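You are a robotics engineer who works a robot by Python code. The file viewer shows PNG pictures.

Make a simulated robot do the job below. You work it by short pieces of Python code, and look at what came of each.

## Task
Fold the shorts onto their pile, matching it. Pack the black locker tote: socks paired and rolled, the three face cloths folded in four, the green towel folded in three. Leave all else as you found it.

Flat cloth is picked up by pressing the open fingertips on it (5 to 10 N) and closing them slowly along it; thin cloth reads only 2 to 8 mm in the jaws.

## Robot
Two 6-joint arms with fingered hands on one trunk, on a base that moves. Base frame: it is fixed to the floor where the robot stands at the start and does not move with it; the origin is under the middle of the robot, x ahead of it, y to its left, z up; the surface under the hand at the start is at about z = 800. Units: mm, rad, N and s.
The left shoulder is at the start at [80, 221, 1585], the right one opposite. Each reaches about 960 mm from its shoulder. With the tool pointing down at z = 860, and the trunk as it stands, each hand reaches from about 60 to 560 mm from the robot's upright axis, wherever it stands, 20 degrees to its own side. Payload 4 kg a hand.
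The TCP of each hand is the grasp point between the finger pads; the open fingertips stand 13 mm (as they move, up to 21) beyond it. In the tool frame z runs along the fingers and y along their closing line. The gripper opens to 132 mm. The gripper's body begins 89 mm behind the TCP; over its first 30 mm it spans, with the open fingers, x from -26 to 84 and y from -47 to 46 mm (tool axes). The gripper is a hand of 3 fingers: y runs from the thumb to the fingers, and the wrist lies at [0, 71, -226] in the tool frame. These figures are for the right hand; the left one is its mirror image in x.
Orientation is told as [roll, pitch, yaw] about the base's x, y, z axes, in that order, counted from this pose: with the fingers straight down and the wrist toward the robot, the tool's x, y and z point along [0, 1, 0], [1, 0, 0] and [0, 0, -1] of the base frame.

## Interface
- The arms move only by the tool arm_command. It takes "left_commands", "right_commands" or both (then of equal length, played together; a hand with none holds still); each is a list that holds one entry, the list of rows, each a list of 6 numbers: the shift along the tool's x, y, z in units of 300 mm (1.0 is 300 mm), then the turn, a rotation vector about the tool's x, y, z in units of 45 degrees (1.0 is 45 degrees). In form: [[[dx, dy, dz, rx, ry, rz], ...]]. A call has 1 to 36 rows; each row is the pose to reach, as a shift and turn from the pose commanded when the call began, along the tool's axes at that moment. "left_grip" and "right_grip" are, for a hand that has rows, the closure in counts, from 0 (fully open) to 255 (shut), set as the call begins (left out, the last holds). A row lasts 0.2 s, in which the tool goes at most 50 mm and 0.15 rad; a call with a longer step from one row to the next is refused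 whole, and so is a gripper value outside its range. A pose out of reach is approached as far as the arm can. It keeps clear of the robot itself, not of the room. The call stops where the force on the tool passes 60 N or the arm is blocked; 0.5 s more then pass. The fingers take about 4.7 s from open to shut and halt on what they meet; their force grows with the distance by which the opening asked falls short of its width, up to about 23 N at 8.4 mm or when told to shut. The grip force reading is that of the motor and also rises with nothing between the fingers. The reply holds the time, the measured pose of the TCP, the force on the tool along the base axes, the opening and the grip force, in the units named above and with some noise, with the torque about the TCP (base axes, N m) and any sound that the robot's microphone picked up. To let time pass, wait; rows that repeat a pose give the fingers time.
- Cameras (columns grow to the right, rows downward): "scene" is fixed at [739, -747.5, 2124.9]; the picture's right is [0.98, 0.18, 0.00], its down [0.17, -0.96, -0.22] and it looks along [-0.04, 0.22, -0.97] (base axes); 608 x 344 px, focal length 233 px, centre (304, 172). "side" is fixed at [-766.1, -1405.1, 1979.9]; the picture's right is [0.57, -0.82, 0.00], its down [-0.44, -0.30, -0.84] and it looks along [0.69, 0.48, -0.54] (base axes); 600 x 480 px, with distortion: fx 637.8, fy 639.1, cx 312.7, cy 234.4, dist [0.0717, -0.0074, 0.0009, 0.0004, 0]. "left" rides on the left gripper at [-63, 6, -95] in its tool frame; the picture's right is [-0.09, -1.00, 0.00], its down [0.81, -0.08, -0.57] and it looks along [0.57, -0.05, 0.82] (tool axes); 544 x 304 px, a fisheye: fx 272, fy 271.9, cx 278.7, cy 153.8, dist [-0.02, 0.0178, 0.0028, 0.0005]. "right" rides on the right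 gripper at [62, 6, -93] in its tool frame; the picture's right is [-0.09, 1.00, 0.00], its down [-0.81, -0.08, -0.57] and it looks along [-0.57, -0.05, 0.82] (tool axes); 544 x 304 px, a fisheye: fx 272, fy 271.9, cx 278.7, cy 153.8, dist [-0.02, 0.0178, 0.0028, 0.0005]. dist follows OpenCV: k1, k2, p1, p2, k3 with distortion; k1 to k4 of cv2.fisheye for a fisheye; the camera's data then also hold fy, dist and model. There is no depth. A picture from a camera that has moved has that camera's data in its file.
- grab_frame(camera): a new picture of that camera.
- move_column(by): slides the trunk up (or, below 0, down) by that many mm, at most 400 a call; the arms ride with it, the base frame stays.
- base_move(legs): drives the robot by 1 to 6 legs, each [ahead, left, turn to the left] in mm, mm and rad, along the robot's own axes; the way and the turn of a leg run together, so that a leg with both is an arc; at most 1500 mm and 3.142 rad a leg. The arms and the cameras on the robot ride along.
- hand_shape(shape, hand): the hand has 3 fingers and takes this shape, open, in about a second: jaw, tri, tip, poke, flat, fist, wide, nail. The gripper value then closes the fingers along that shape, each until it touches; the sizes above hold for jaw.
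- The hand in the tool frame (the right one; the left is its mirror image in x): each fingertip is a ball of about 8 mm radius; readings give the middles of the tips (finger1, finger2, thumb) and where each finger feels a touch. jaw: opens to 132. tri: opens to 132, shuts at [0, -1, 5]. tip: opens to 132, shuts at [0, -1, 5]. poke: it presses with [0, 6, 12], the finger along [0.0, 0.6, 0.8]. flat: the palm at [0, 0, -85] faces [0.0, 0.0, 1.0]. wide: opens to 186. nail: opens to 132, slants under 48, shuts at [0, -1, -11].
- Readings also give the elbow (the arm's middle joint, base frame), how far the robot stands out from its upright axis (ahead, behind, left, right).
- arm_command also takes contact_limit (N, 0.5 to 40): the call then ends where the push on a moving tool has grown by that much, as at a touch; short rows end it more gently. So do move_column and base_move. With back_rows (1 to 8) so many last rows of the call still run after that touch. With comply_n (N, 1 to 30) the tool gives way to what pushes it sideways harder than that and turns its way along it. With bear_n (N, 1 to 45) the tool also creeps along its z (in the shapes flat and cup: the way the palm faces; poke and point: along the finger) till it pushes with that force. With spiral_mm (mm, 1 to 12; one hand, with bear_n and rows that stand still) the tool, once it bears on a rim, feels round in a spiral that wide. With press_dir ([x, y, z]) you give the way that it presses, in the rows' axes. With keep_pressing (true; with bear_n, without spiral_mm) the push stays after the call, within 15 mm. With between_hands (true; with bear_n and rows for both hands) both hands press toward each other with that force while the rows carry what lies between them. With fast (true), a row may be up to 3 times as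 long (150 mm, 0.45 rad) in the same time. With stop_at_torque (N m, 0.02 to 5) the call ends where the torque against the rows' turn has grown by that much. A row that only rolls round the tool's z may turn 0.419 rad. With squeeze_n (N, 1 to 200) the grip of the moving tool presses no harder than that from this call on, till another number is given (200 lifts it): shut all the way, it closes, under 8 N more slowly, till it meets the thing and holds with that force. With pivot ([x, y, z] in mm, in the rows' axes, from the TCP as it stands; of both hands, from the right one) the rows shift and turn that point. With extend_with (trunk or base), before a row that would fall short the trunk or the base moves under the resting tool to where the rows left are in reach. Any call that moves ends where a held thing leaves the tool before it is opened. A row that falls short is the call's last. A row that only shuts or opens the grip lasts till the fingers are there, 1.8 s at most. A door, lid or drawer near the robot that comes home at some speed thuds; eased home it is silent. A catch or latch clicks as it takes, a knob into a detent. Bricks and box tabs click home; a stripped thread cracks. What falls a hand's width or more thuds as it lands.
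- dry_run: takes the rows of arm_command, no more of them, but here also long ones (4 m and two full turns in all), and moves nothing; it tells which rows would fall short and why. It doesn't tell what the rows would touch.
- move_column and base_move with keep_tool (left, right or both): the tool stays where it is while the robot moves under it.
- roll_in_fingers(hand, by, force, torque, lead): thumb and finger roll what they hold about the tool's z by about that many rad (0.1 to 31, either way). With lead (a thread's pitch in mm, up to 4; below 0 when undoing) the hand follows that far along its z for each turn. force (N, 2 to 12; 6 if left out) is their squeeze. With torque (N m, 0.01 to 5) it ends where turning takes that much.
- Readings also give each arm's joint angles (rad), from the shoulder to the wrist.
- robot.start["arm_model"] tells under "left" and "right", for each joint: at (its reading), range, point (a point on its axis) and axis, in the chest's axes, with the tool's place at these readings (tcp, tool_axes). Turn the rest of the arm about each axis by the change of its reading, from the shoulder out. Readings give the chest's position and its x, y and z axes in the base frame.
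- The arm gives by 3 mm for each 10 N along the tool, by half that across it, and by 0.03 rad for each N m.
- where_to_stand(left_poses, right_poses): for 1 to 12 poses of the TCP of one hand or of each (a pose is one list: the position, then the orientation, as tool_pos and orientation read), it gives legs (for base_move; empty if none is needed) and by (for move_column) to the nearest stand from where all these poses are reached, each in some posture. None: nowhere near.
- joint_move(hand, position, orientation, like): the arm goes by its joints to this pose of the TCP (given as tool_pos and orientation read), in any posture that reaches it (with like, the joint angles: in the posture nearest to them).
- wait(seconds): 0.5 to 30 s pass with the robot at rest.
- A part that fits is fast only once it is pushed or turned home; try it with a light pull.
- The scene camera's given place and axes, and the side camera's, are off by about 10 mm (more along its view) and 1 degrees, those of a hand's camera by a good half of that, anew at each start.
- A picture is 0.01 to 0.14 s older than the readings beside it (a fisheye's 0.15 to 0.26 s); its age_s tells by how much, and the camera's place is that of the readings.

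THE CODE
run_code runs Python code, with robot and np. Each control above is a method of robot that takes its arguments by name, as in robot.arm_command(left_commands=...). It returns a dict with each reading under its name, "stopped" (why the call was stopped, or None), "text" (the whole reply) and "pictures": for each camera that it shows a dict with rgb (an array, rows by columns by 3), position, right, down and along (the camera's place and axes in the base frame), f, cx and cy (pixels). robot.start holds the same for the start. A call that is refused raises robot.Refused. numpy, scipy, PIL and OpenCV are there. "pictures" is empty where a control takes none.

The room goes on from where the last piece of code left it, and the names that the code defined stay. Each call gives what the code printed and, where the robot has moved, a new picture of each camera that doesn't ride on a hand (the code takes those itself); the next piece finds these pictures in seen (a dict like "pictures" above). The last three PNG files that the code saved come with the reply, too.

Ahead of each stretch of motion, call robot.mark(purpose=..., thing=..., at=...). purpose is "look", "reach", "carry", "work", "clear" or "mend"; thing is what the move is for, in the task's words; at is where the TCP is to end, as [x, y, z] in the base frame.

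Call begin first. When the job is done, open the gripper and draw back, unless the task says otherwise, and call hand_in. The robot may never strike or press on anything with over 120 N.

Request:
begin()

```text
The code runs in /workdir/runs/start0.
clock: 0.0
left_tool_pos: [479.3, 109.0, 899.2]
left_orientation: [0.0, 0.0, 0.0]
left_wrist_force: [0.0, 0.0, 0.0]
left_ft_torque: [0.0, 0.0, 0.0]
left_gripper_width: 131.9
left_finger_force: 0.0
left_shape: jaw
left_fingertips: [[-11.9, 74.1, 4.8], [11.7, 73.7, 5.2], [0.3, -74.5, 4.0]]
left_joint angles: [-0.234, 0.326, 0.0, 1.012, 0.166, -2.014, 0.251]
left_elbow: [232.0, 185.0, 1242.0]
right_tool_pos: [495.0, -312.5, 899.0]
right_orientation: [0.0, 0.002, 0.002]
right_wrist_force: [0.0, 0.0, 0.0]
right_ft_torque: [0.0, 0.0, 0.0]
right_gripper_width: 131.9
right_finger_force: 0.1
right_shape: jaw
right_fingertips: [[12.1, 73.4, 4.7], [-11.7, 74.6, 5.2], [0.6, -74.4, 3.4]]
right_joint angles: [0.187, 0.368, 0.0, 0.948, -0.133, -2.0, -0.201]
right_elbow: [247.0, -252.0, 1249.0]
trunk travel left (down, up): [-838.0, 2.0]
robot x, y, heading: [-2.3, 0.8, 0.002]
stands out: [630.0, 290.0, 310.0, 360.0]
chest position: [4.2, -0.8, 1585.3]
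chest axes: [[1.0, 0.0, -0.0027], [0.0, 1.0, 0.0005], [0.0027, -0.0005, 1.0]]
at 0 s; pictures: scene, side
```

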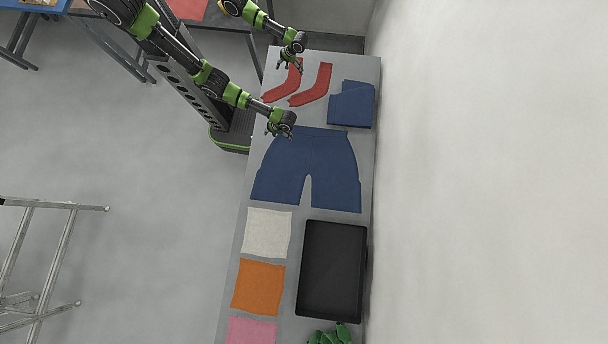

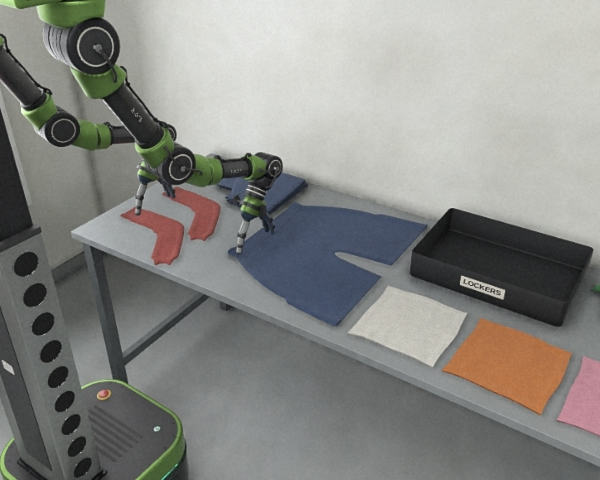

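```python
import cv2, json
from PIL import Image
print(robot.start.keys())
for k,v in robot.start.items():
    if k not in('pictures','text'): print(k, v)
for k,p in robot.start['pictures'].items():
    print(k,{a:b for a,b in p.items() if a!='rgb'})
print([m for m in dir(robot) if not m.startswith('_')])
def save(img,name,s=1,crop=None):
    if crop: img=img[crop[1]:crop[3],crop[0]:crop[2]]
    im=cv2.resize(img,None,fx=s,fy=s,interpolation=cv2.INTER_CUBIC)
    Image.fromarray(im).save(name)
save(robot.start['pictures']['scene']['rgb'],'a.png',4,(190,20,410,344))
save(robot.start['pictures']['side']['rgb'],'b.png',3,(60,130,600,480))
```

```text
dict_keys(['stopped', 'text', 'clock', 'left_tool_pos', 'left_orientation', 'left_wrist_force', 'left_ft_torque', 'left_gripper_width', 'left_finger_force', 'left_shape', 'left_fingertips', 'left_joint angles', 'left_elbow', 'right_tool_pos', 'right_orientation', 'right_wrist_force', 'right_ft_torque', 'right_gripper_width', 'right_finger_force', 'right_shape', 'right_fingertips', 'right_joint angles', 'right_elbow', 'trunk travel left (down, up)', 'robot x, y, heading', 'stands out', 'chest position', 'chest axes', 'pictures', 'arm_model'])
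stopped None
clock 0.0
left_tool_pos [479.3, 109.0, 899.2]
left_orientation [0.0, 0.0, 0.0]
left_wrist_force [0.0, 0.0, 0.0]
left_ft_torque [0.0, 0.0, 0.0]
left_gripper_width 131.9
left_finger_force 0.0
left_shape jaw
left_fingertips [[-11.9, 74.1, 4.8], [11.7, 73.7, 5.2], [0.3, -74.5, 4.0]]
left_joint angles [-0.234, 0.326, 0.0, 1.012, 0.166, -2.014, 0.251]
left_elbow [232.0, 185.0, 1242.0]
right_tool_pos [495.0, -312.5, 899.0]
right_orientation [0.0, 0.002, 0.002]
right_wrist_force [0.0, 0.0, 0.0]
right_ft_torque [0.0, 0.0, 0.0]
right_gripper_width 131.9
right_finger_force 0.1
right_shape jaw
right_fingertips [[12.1, 73.4, 4.7], [-11.7, 74.6, 5.2], [0.6, -74.4, 3.4]]
right_joint angles [0.187, 0.368, 0.0, 0.948, -0.133, -2.0, -0.201]
right_elbow [247.0, -252.0, 1249.0]
trunk travel left (down, up) [-838.0, 2.0]
robot x, y, heading [-2.3, 0.8, 0.002]
stands out [630.0, 290.0, 310.0, 360.0]
chest position [4.2, -0.8, 1585.3]
chest axes [[1.0, 0.0, -0.0027], [0.0, 1.0, 0.0005], [0.0027, -0.0005, 1.0]]
arm_model {'left': {'at': [-0.23353, 0.32585, 0.0, 1.01159, 0.16598, -2.01359, 0.2515], 'range': [[-1.8675, 1.8675], [-1.15192, 2.16421], [0.0, 0.0], [0.03491, 2.56563], [-2.86234, 2.86234], [-2.00713, 2.00713], [-3.00197, 3.00197]], 'point': [[75.5, 221.7, 103.8], [75.8, 221.6, 0.2], [111.1, 213.3, -106.3], [228.4, 185.4, -342.4], [323.7, 162.7, -404.4], [543.9, 110.4, -457.6], [499.2, 110.3, -511.4]], 'axis': [[-0.0027, 0.0005, 1.0], [-0.2313, -0.9729, -0.0001], [0.0, 0.0, 0.0], [-0.2313, -0.9729, -0.0001], [-0.9471, 0.2252, 0.2285], [-0.1915, -0.9683, 0.1607], [0.6385, 0.0014, 0.7696]], 'slides': [False, False, False, False, False, False, False], 'tcp': [474.5, 110.0, -683.6], 'tool_axes': [[-0.0001, 1.0, -0.0018], [1.0, 0.0001, 0.0056], [0.0056, -0.0018, -1.0]]}, 'right':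 {'at': [0.18623, 0.36774, 0.0, 0.94841, -0.13299, -2.00102, -0.20071], 'range': [[-1.8675, 1.8675], [-1.15192, 2.16421], [0.0, 0.0], [0.03491, 2.56563], [-2.86234, 2.86234], [-2.00713, 2.00713], [-3.00197, 3.00197]], 'point': [[75.5, -220.0, 104.1], [75.8, -220.0, 0.5], [115.8, -227.6, -104.4], [243.9, -251.7, -335.4], [338.8, -269.6, -399.4], [560.1, -311.3, -457.4], [515.3, -311.4, -511.2]], 'axis': [[0.0027, -0.0005, -1.0], [-0.1851, -0.9827, 0.0], [0.0, 0.0, 0.0], [-0.1851, -0.9827, 0.0], [0.9517, -0.1793, -0.2494], [-0.151, -0.9802, 0.1284], [-0.64, -0.0021, -0.7684]], 'slides': [False, False, False, False, False, False, False], 'tcp': [490.2, -311.6, -683.3], 'tool_axes': [[-0.0022, 1.0, -0.0008], [1.0, 0.0022, 0.0036], [0.0036, -0.0008, -1.0]]}}
scene {'position': array([ 739. , -747.5, 2124.9]), 'right': array([0.9839, 0.1786, 0.    ]), 'down': array([ 0.1741, -0.9592, -0.2227]), 'along': array([-0.0398,  0.2191, -0.9749]), 'f': 232.6, 'cx': 304.0, 'cy': 172.0, 'age_s': 0.097}
right {'position': array([ 500.7, -249.9,  992.7]), 'right': array([ 9.96e-01, -8.95e-02, -7.00e-04]), 'down': array([-0.0727, -0.8145,  0.5756]), 'along': array([-0.0521, -0.5732, -0.8177]), 'f': 272.0, 'cx': 278.7, 'cy': 153.8, 'fy': 271.9, 'dist': array([-0.02  ,  0.0178,  0.0028,  0.0005]), 'model': 'fisheye', 'age_s': 0.225}
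left {'position': array([484.9,  45.9, 994.3]), 'right': array([-0.9956, -0.0937, -0.0011]), 'down': array([-0.0773,  0.8154,  0.5738]), 'along': array([-0.0529,  0.5713, -0.819 ]), 'f': 272.0, 'cx': 278.7, 'cy': 153.8, 'fy': 271.9, 'dist': array([-0.02  ,  0.0178,  0.0028,  0.0005]), 'model': 'fisheye', 'age_s': 0.191}
side {'position': array([ -766.1, -1405.1,  1979.9]), 'right': array([ 0.5654, -0.8248,  0.    ]), 'down': array([-0.4446, -0.3048, -0.8423]), 'along': array([ 0.6947,  0.4762, -0.539 ]), 'f': 637.8, 'cx': 312.7, 'cy': 234.4, 'fy': 639.1, 'dist': array([ 0.0717, -0.0074,  0.0009,  0.0004,  0.    ]), 'model': 'radial', 'age_s': 0.058}
['Refused', 'start']
at 0 s; pictures: a.png, b.png
```

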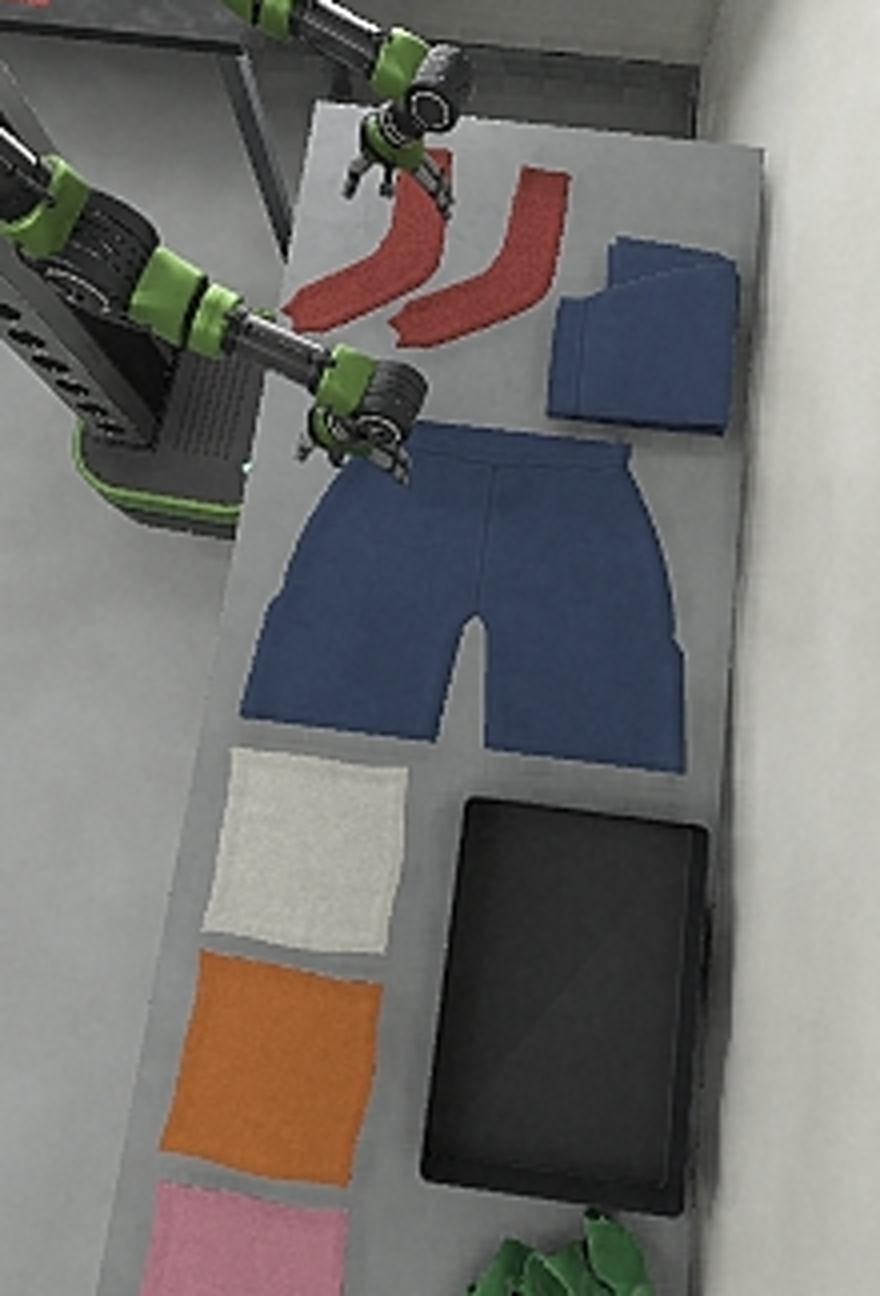

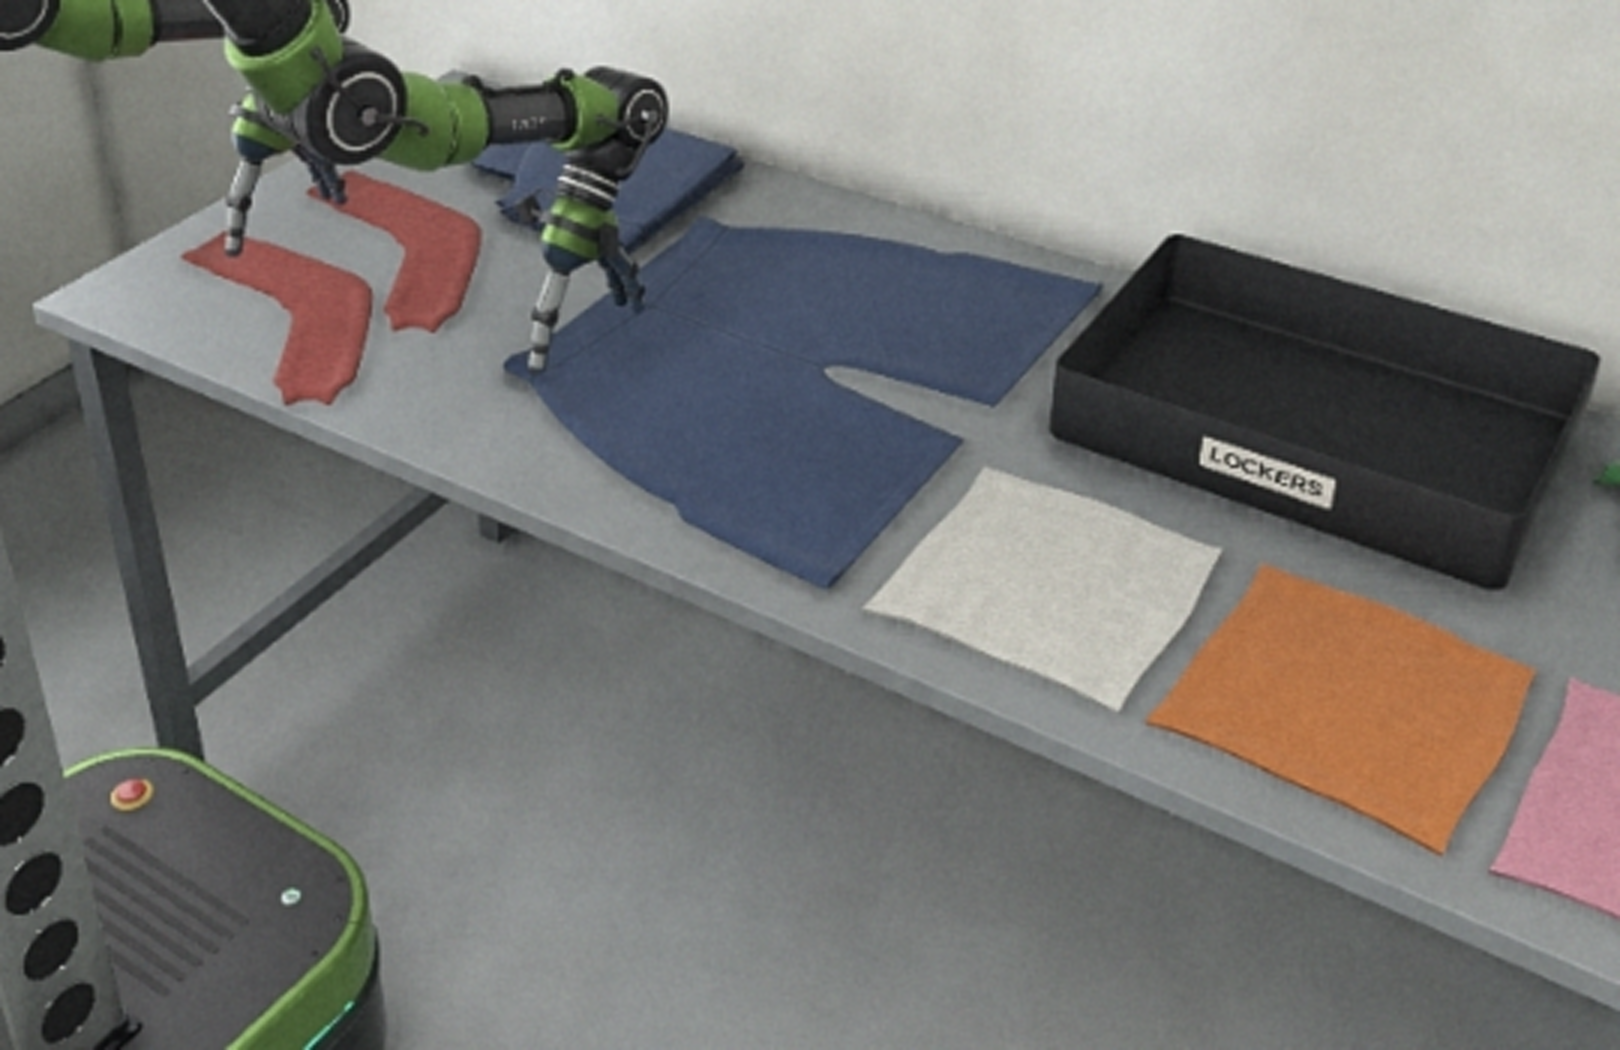

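```python
import time
def proj(p,P):
    P=np.asarray(P,float); d=P-p['position']
    r=np.array(p['right']);dn=np.array(p['down']);al=np.array(p['along'])
    X=d@r;Y=d@dn;Z=d@al
    fy=p.get('fy',p['f']); m=p.get('model')
    if m=='fisheye':
        rr=np.hypot(X,Y); th=np.arctan2(rr,Z); k=p['dist']
        td=th*(1+k[0]*th**2+k[1]*th**4+k[2]*th**6+k[3]*th**8)
        s=td/np.maximum(rr,1e-9); u=p['f']*X*s+p['cx']; v=fy*Y*s+p['cy']
        bad=th>1.45
    else:
        x=X/Z;y=Y/Z
        if m=='radial':
            k1,k2,p1,p2,k3=p['dist']; r2=x*x+y*y; c=1+k1*r2+k2*r2**2+k3*r2**3
            x,y=x*c+2*p1*x*y+p2*(r2+2*x*x), y*c+p1*(r2+2*y*y)+2*p2*x*y
        u=p['f']*x+p['cx']; v=fy*y+p['cy']; bad=Z<=0
    u=np.where(bad,-1e4,u);v=np.where(bad,-1e4,v)
    return np.stack([u,v],-1)
def ray(p,u,v):
    fy=p.get('fy',p['f']); m=p.get('model')
    K=np.array([[p['f'],0,p['cx']],[0,fy,p['cy']],[0,0,1.]])
    if m=='fisheye':
        x=(u-p['cx'])/p['f'];y=(v-p['cy'])/fy; td=np.hypot(x,y); th=td;k=p['dist']
        for _ in range(20): th=td/(1+k[0]*th**2+k[1]*th**4+k[2]*th**6+k[3]*th**8)
        d=np.array([x/td*np.sin(th),y/td*np.sin(th),np.cos(th)])
    elif m=='radial':
        x,y=cv2.undistortPoints(np.array([[[u,v]]],float),K,np.array(p['dist'],float))[0,0]; d=np.array([x,y,1])
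    else: d=np.array([(u-p['cx'])/p['f'],(v-p['cy'])/fy,1])
    D=d[0]*np.array(p['right'])+d[1]*np.array(p['down'])+d[2]*np.array(p['along'])
    return D/np.linalg.norm(D)
def hit(p,u,v,z=800):
    D=ray(p,u,v); return p['position']+D*(z-p['position'][2])/D[2]
def top(p,x0,x1,y0,y1,z=800,s=1.0,grid=50,name=None,gain=1.0):
    # picture: up = +x, left = +y (as the robot sees)
    ys=np.arange(y1,y0,-1/s); xs=np.arange(x1,x0,-1/s)
    Y,X=np.meshgrid(ys,xs); uv=proj(p,np.stack([X,Y,np.full_like(X,z)],-1)).astype(np.float32)
    im=cv2.remap(p['rgb'],uv[...,0],uv[...,1],cv2.INTER_CUBIC)
    if gain!=1: im=np.clip(255*(im/255.)**(1/gain),0,255).astype(np.uint8)
    im=np.ascontiguousarray(im)
    if grid:
        ov=im.copy()
        for y in range(int(np.ceil(y0/grid))*grid,int(y1)+1,grid):
            c=int(round((y1-y)*s)); cv2.line(ov,(c,0),(c,im.shape[0]),(255,255,0),1)
        for x in range(int(np.ceil(x0/grid))*grid,int(x1)+1,grid):
            c=int(round((x1-x)*s)); cv2.line(ov,(0,c),(im.shape[1],c),(255,255,0),1)
        im=cv2.addWeighted(ov,0.25,im,0.75,0)
        st=grid if grid*s>=45 else 2*grid
        for y in range(int(np.ceil(y0/st))*st,int(y1)+1,st):
            cv2.putText(im,str(y),(int((y1-y)*s)-16,12),0,0.4,(255,0,0),1)
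        for x in range(int(np.ceil(x0/st))*st,int(x1)+1,st):
            cv2.putText(im,str(x),(2,int((x1-x)*s)+4),0,0.4,(255,0,0),1)
    if name: Image.fromarray(im).save(name)
    return im
def grab(cam,n=1):
    ps=[robot.grab_frame(camera=cam)['pictures'][cam] for _ in range(n)]
    p=dict(ps[-1]); p['rgb']=np.mean([q['rgb'].astype(float) for q in ps],0).round().astype(np.uint8); return p
S0=grab('scene',6); D0=grab('side',6); L0=grab('left',3); R0=grab('right',3)
top(S0,250,1200,-1800,400,s=0.85,name='a.png',grid=100)
top(D0,250,1200,-1800,400,s=0.85,name='b.png',grid=100)
save(np.vstack([L0['rgb'],R0['rgb']]),'c.png',2)
```

```text
at 0 s; pictures: a.png, b.png, c.png
```

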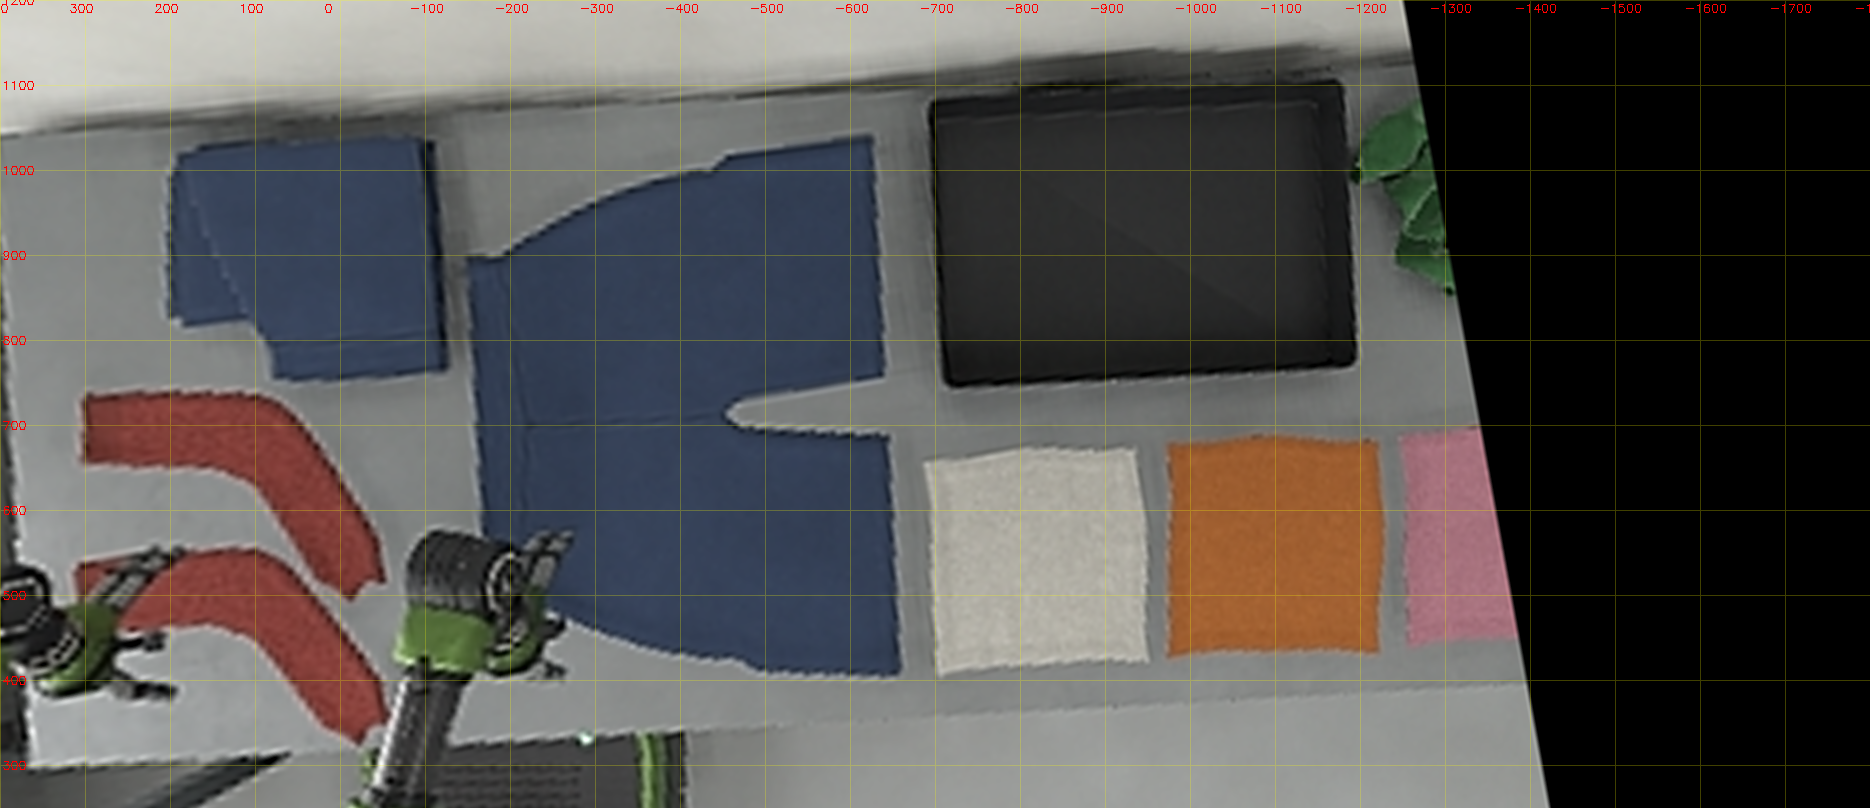

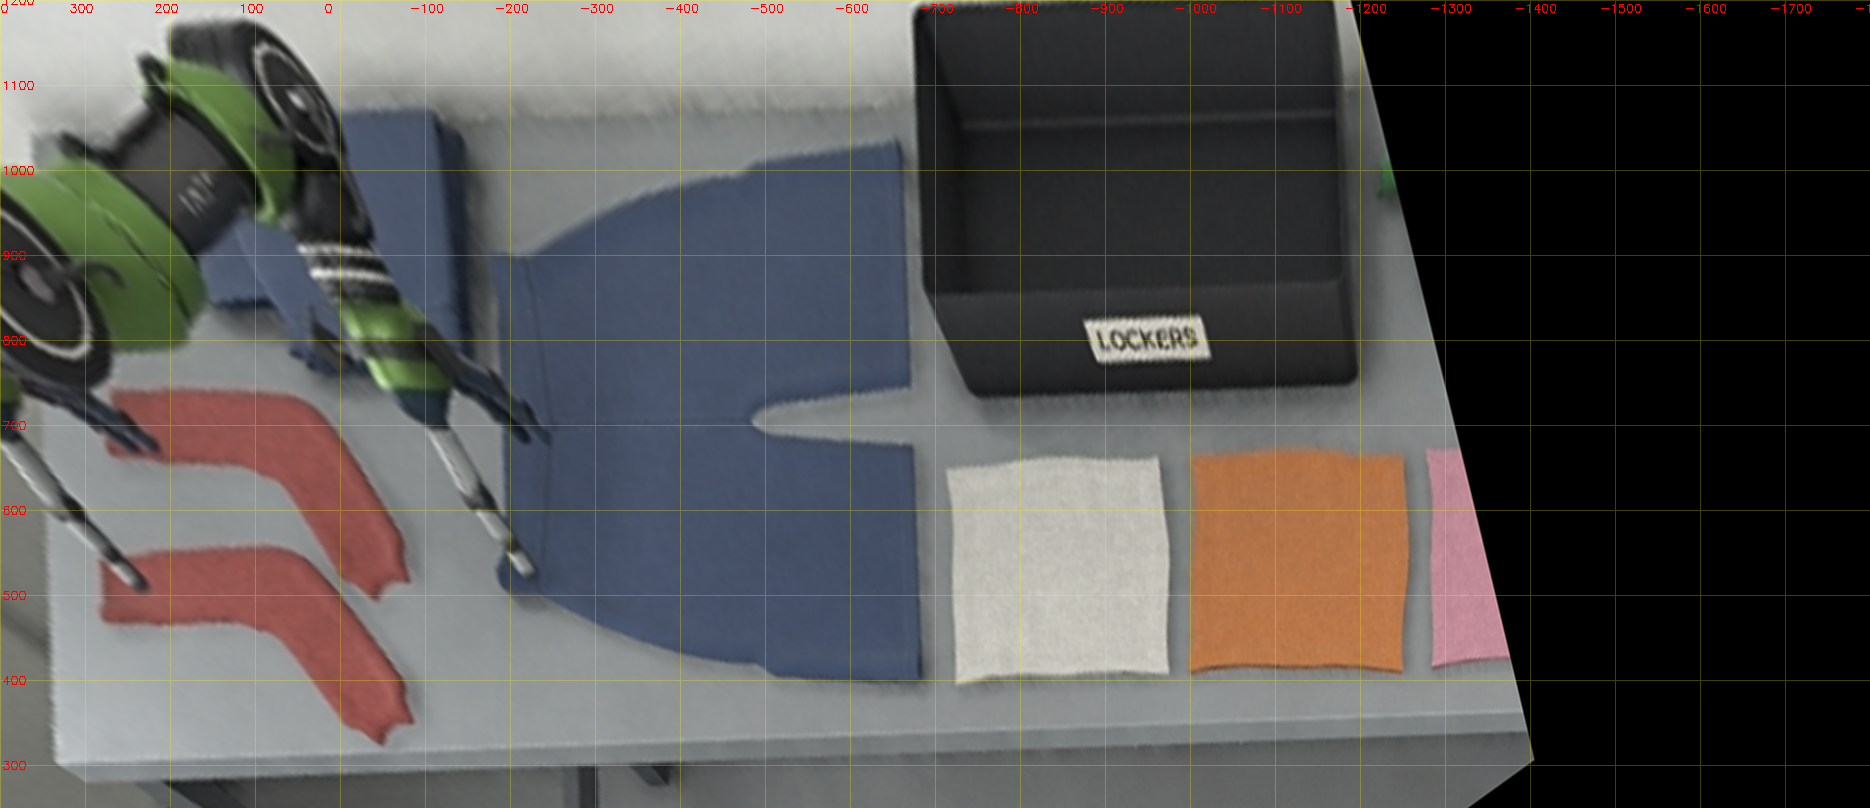

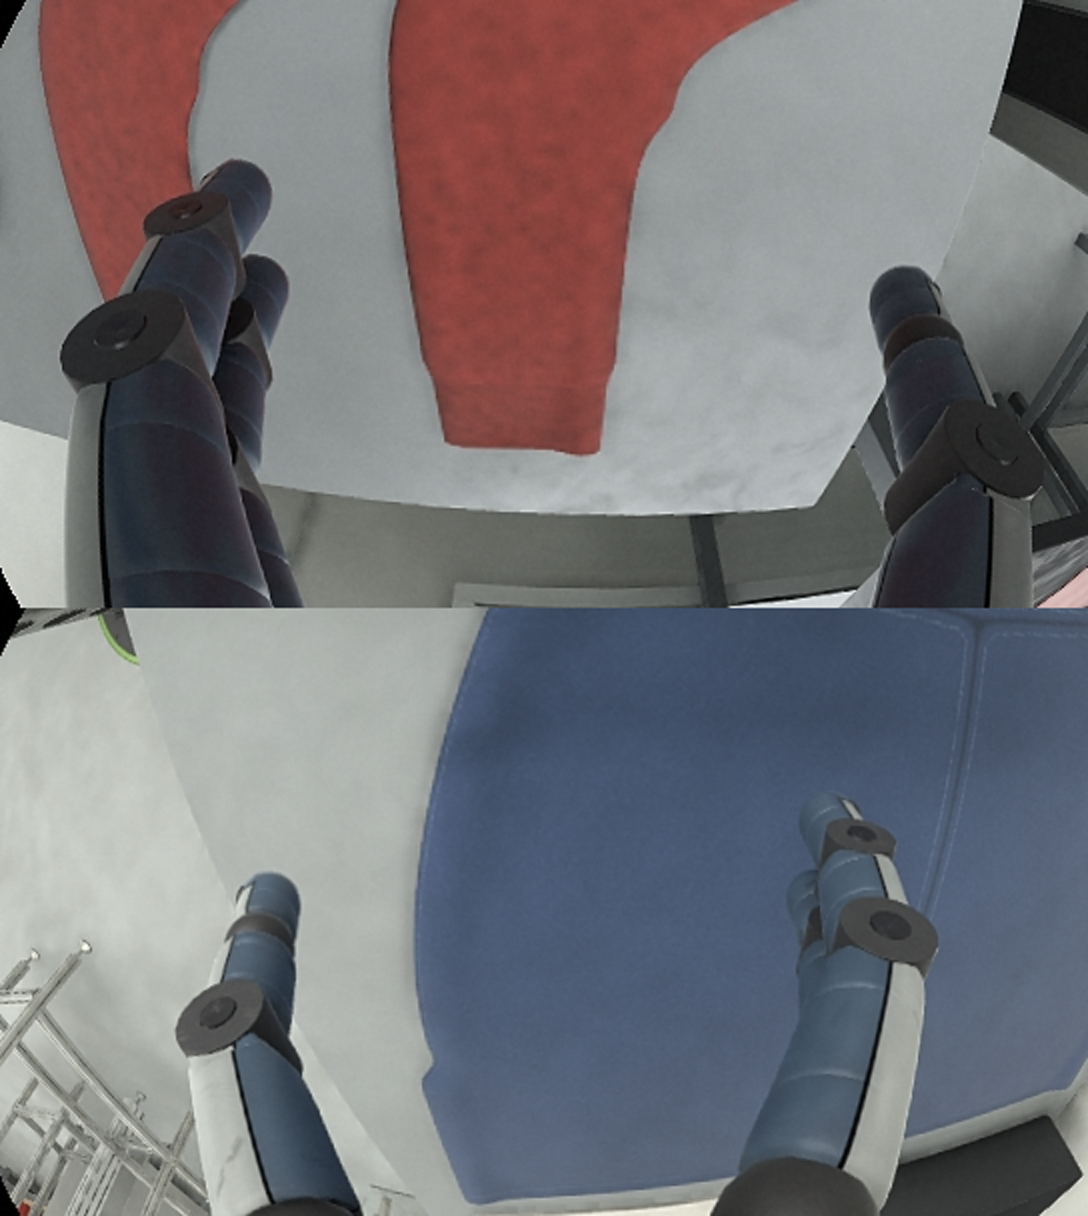

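```python
a=top(L0,250,900,-50,450,s=1.3); b=top(R0,250,1100,-900,-150,s=1.3*650/850)
h=min(a.shape[0],b.shape[0])
Image.fromarray(np.hstack([a[:h],b[:h]])).save('a.png')
save(S0['rgb'],'b.png',10,(315,65,390,140))
save(D0['rgb'],'c.png',10,(205,140,325,230))
```

```text
at 0 s; pictures: a.png, b.png, c.png
```

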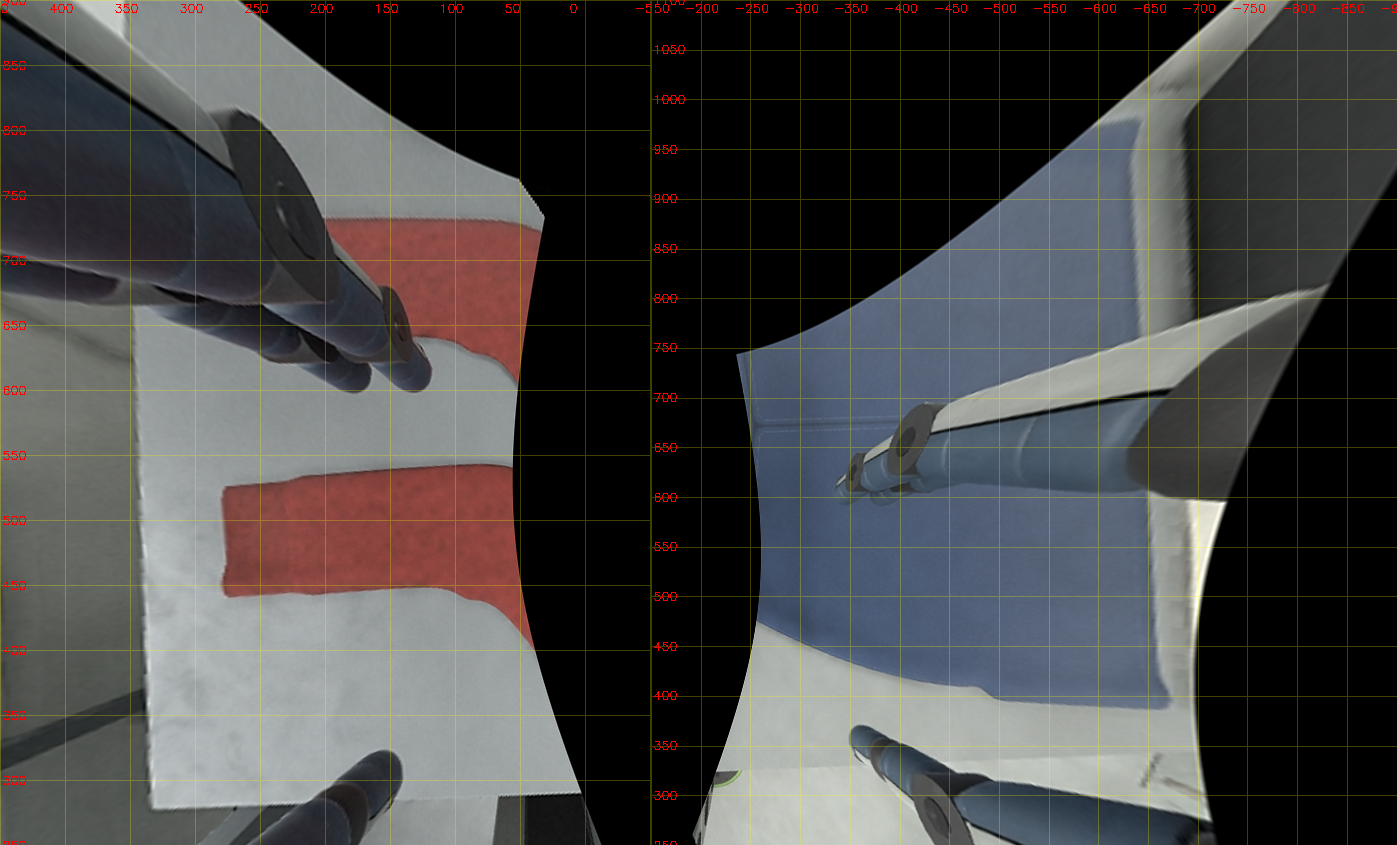

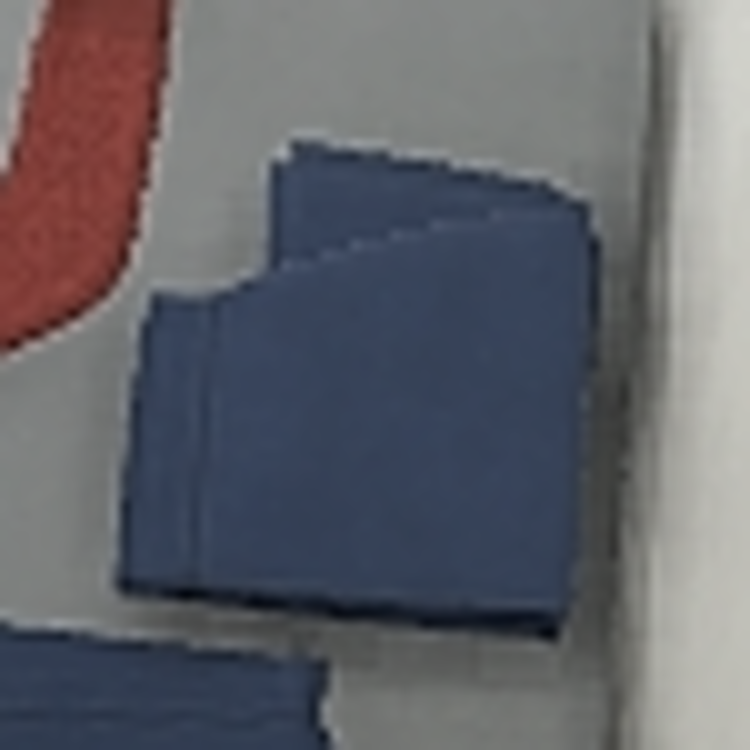

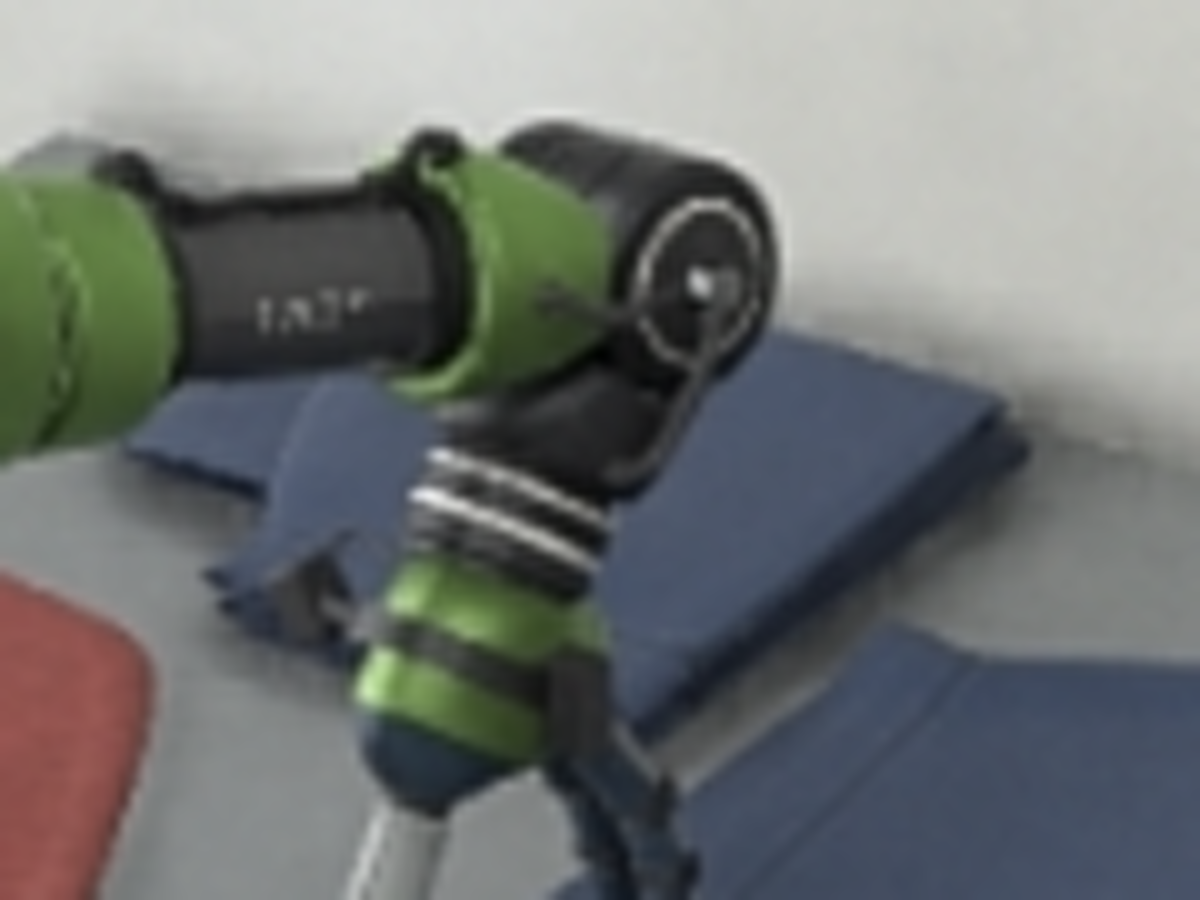

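```python
from scipy.spatial.transform import Rotation as Rot, Slerp
from scipy.optimize import least_squares
AM=robot.start['arm_model']
R0m=np.array([[0,1,0],[1,0,0],[0,0,-1.]]).T
def Rof(o): return Rot.from_euler('xyz',o).as_matrix()@R0m
def oof(R): return Rot.from_matrix(R@R0m.T).as_euler('xyz')
def rod(a,t):
    K=np.array([[0,-a[2],a[1]],[a[2],0,-a[0]],[-a[1],a[0],0]]); return np.eye(3)+np.sin(t)*K+(1-np.cos(t))*K@K
JI=[0,1,3,4,5,6]
MM={}
for h in AM:
    m=AM[h]; MM[h]=dict(at=np.array(m['at'])[JI],pt=np.array(m['point'])[JI],ax=np.array([np.array(m['axis'][i])/np.linalg.norm(m['axis'][i]) for i in JI]),rg=np.array(m['range'])[JI],tcp=np.array(m['tcp']),R=Rot.from_matrix(np.array(m['tool_axes']).T).as_matrix())
def fk(h,q,full=False):
    m=MM[h]; R=np.eye(3); t=np.zeros(3); P=[];A=[]
    for i in range(6):
        P.append(R@m['pt'][i]+t);A.append(R@m['ax'][i])
        Ri=rod(m['ax'][i],q[i]-m['at'][i]); t=R@(m['pt'][i]-Ri@m['pt'][i])+t; R=R@Ri
    p=R@m['tcp']+t; Rt=R@m['R']
    return (p,Rt,np.array(P),np.array(A)) if full else (p,Rt)
def ik(h,p,R,q0=None,it=40):
    m=MM[h]; q=np.array(m['at'] if q0 is None else q0,float).copy()
    for _ in range(it):
        pp,RR,P,A=fk(h,q,True)
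        e=np.r_[(p-pp)/300,Rot.from_matrix(R@RR.T).as_rotvec()]
        if np.linalg.norm(e)<1e-4: break
        J=np.vstack([np.cross(A,pp-P).T/300,A.T])
        dq=J.T@np.linalg.solve(J@J.T+1e-4*np.eye(6),e); n=np.abs(dq).max()
        if n>0.4: dq*=0.4/n
        q=np.clip(q+dq,m['rg'][:,0],m['rg'][:,1])
    pp,RR=fk(h,q); return q,np.linalg.norm(p-pp),np.linalg.norm(Rot.from_matrix(R@RR.T).as_rotvec())
# reach table: chest frame, TCP z=805, right hand at y=-220
for dz in (0,-100,-200,-300,-400):
  for pit in (0,-0.2,-0.4,-0.6):
    out=[]
    for yaw in (-1.57,-0.8,0,0.8,1.57,3.14):
        ok=[];q=None
        for x in range(250,1050,25):
            R=Rot.from_euler('y',pit).as_matrix()@Rof([0,0,yaw])
            q,e1,e2=ik('right',np.array([x,-220,805-1585-dz]),R,q)
            if e1<1 and e2<0.01: ok.append(x)
            else: q=None
        out.append((min(ok),max(ok)) if ok else None)
    print(dz,pit,out)
```

```text
0 0 [(250, 525), (250, 475), (250, 450), (250, 475), (250, 525), None]
0 -0.2 [(250, 550), (250, 525), (250, 500), (250, 525), (250, 550), (250, 250)]
0 -0.4 [(250, 575), (250, 575), (250, 550), (250, 575), (250, 575), None]
0 -0.6 [(250, 600), (250, 600), (250, 600), (250, 600), (250, 600), None]
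-100 0 [(250, 625), (250, 575), (525, 550), (250, 575), (250, 625), None]
-100 -0.2 [(250, 650), (250, 625), (250, 600), (250, 625), (250, 650), None]
-100 -0.4 [(250, 700), (250, 675), (250, 650), (250, 675), (250, 700), (300, 300)]
-100 -0.6 [(250, 700), (250, 700), (250, 700), (250, 700), (250, 700), None]
-200 0 [(250, 700), (625, 650), (625, 625), (625, 650), (250, 700), None]
-200 -0.2 [(250, 725), (575, 700), (650, 675), (575, 700), (250, 725), None]
-200 -0.4 [(250, 775), (250, 725), (250, 725), (250, 725), (250, 775), (250, 250)]
-200 -0.6 [(250, 800), (250, 775), (250, 750), (250, 775), (250, 800), (350, 800)]
-300 0 [(500, 725), None, None, None, (500, 725), None]
-300 -0.2 [(250, 775), (700, 725), (725, 725), (700, 725), (250, 775), None]
-300 -0.4 [(250, 825), (650, 775), (725, 775), (650, 775), (250, 825), None]
-300 -0.6 [(250, 850), (250, 825), (275, 800), (250, 825), (250, 850), (250, 250)]
-400 0 [(650, 775), None, None, None, (650, 775), None]
-400 -0.2 [(575, 800), (775, 775), None, (775, 775), (575, 800), None]
-400 -0.4 [(375, 850), (775, 800), (800, 800), (775, 800), (375, 850), None]
-400 -0.6 [(400, 875), (700, 850), (800, 825), (700, 850), (400, 875), None]
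at 0 s; pictures: none, as the robot has not moved
```

```python
st=robot.start
def tipsW(r,h):
    R=Rof(r[h+'_orientation']); return np.array(r[h+'_tool_pos'])+np.array(r[h+'_fingertips'])@R.T
def overlay(p,pts,s,crop=None,rad=8):
    img=p['rgb']; x0,y0=0,0
    if crop: img=img[crop[1]:crop[3],crop[0]:crop[2]]; x0,y0=crop[:2]
    im=cv2.resize(img,None,fx=s,fy=s,interpolation=cv2.INTER_CUBIC)
    for P in pts:
        u,v=proj(p,P); d=np.linalg.norm(P-p['position'])
        c=(int(round((u-x0+.5)*s-.5)),int(round((v-y0+.5)*s-.5)))
        cv2.circle(im,c,max(2,int(rad/d*p['f']*s)),(255,255,0),1); cv2.circle(im,c,1,(255,0,0),-1)
    return im
tl=tipsW(st,'left');tr=tipsW(st,'right')
print(proj(L0,tl),proj(R0,tr))
Image.fromarray(np.vstack([overlay(L0,tl,3,(60,50,520,200)),overlay(R0,tr,3,(60,50,520,200))])).save('a.png')
print(proj(S0,np.vstack([tl,tr])),proj(D0,np.vstack([tl,tr])))
Image.fromarray(overlay(S0,np.vstack([tl,tr]),10,(250,35,330,150))).save('b.png')
Image.fromarray(overlay(D0,np.vstack([tl,tr]),8,(120,165,290,270))).save('c.png')
```

```text
[[118.79658795 108.03234964]
 [129.20383608 150.15023463]
 [426.59862013 155.84919001]] [[438.80437571 107.92374695]
 [430.60927644 150.52110304]
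 [127.86390078 155.09911581]]
[[298.69213046  77.02179854]
 [299.34928423  73.63662957]
 [274.79002394  71.27872286]
 [288.30924348 139.08480777]
 [287.71054824 143.10741544]
 [262.06764402 136.49917228]] [[170.40416521 196.76690519]
 [165.4248322  195.02563138]
 [135.11459892 213.66999302]
 [263.63190168 229.53058415]
 [269.78496229 231.75061551]
 [236.39316387 251.7898792 ]]
at 0 s; pictures: a.png, b.png, c.png
```

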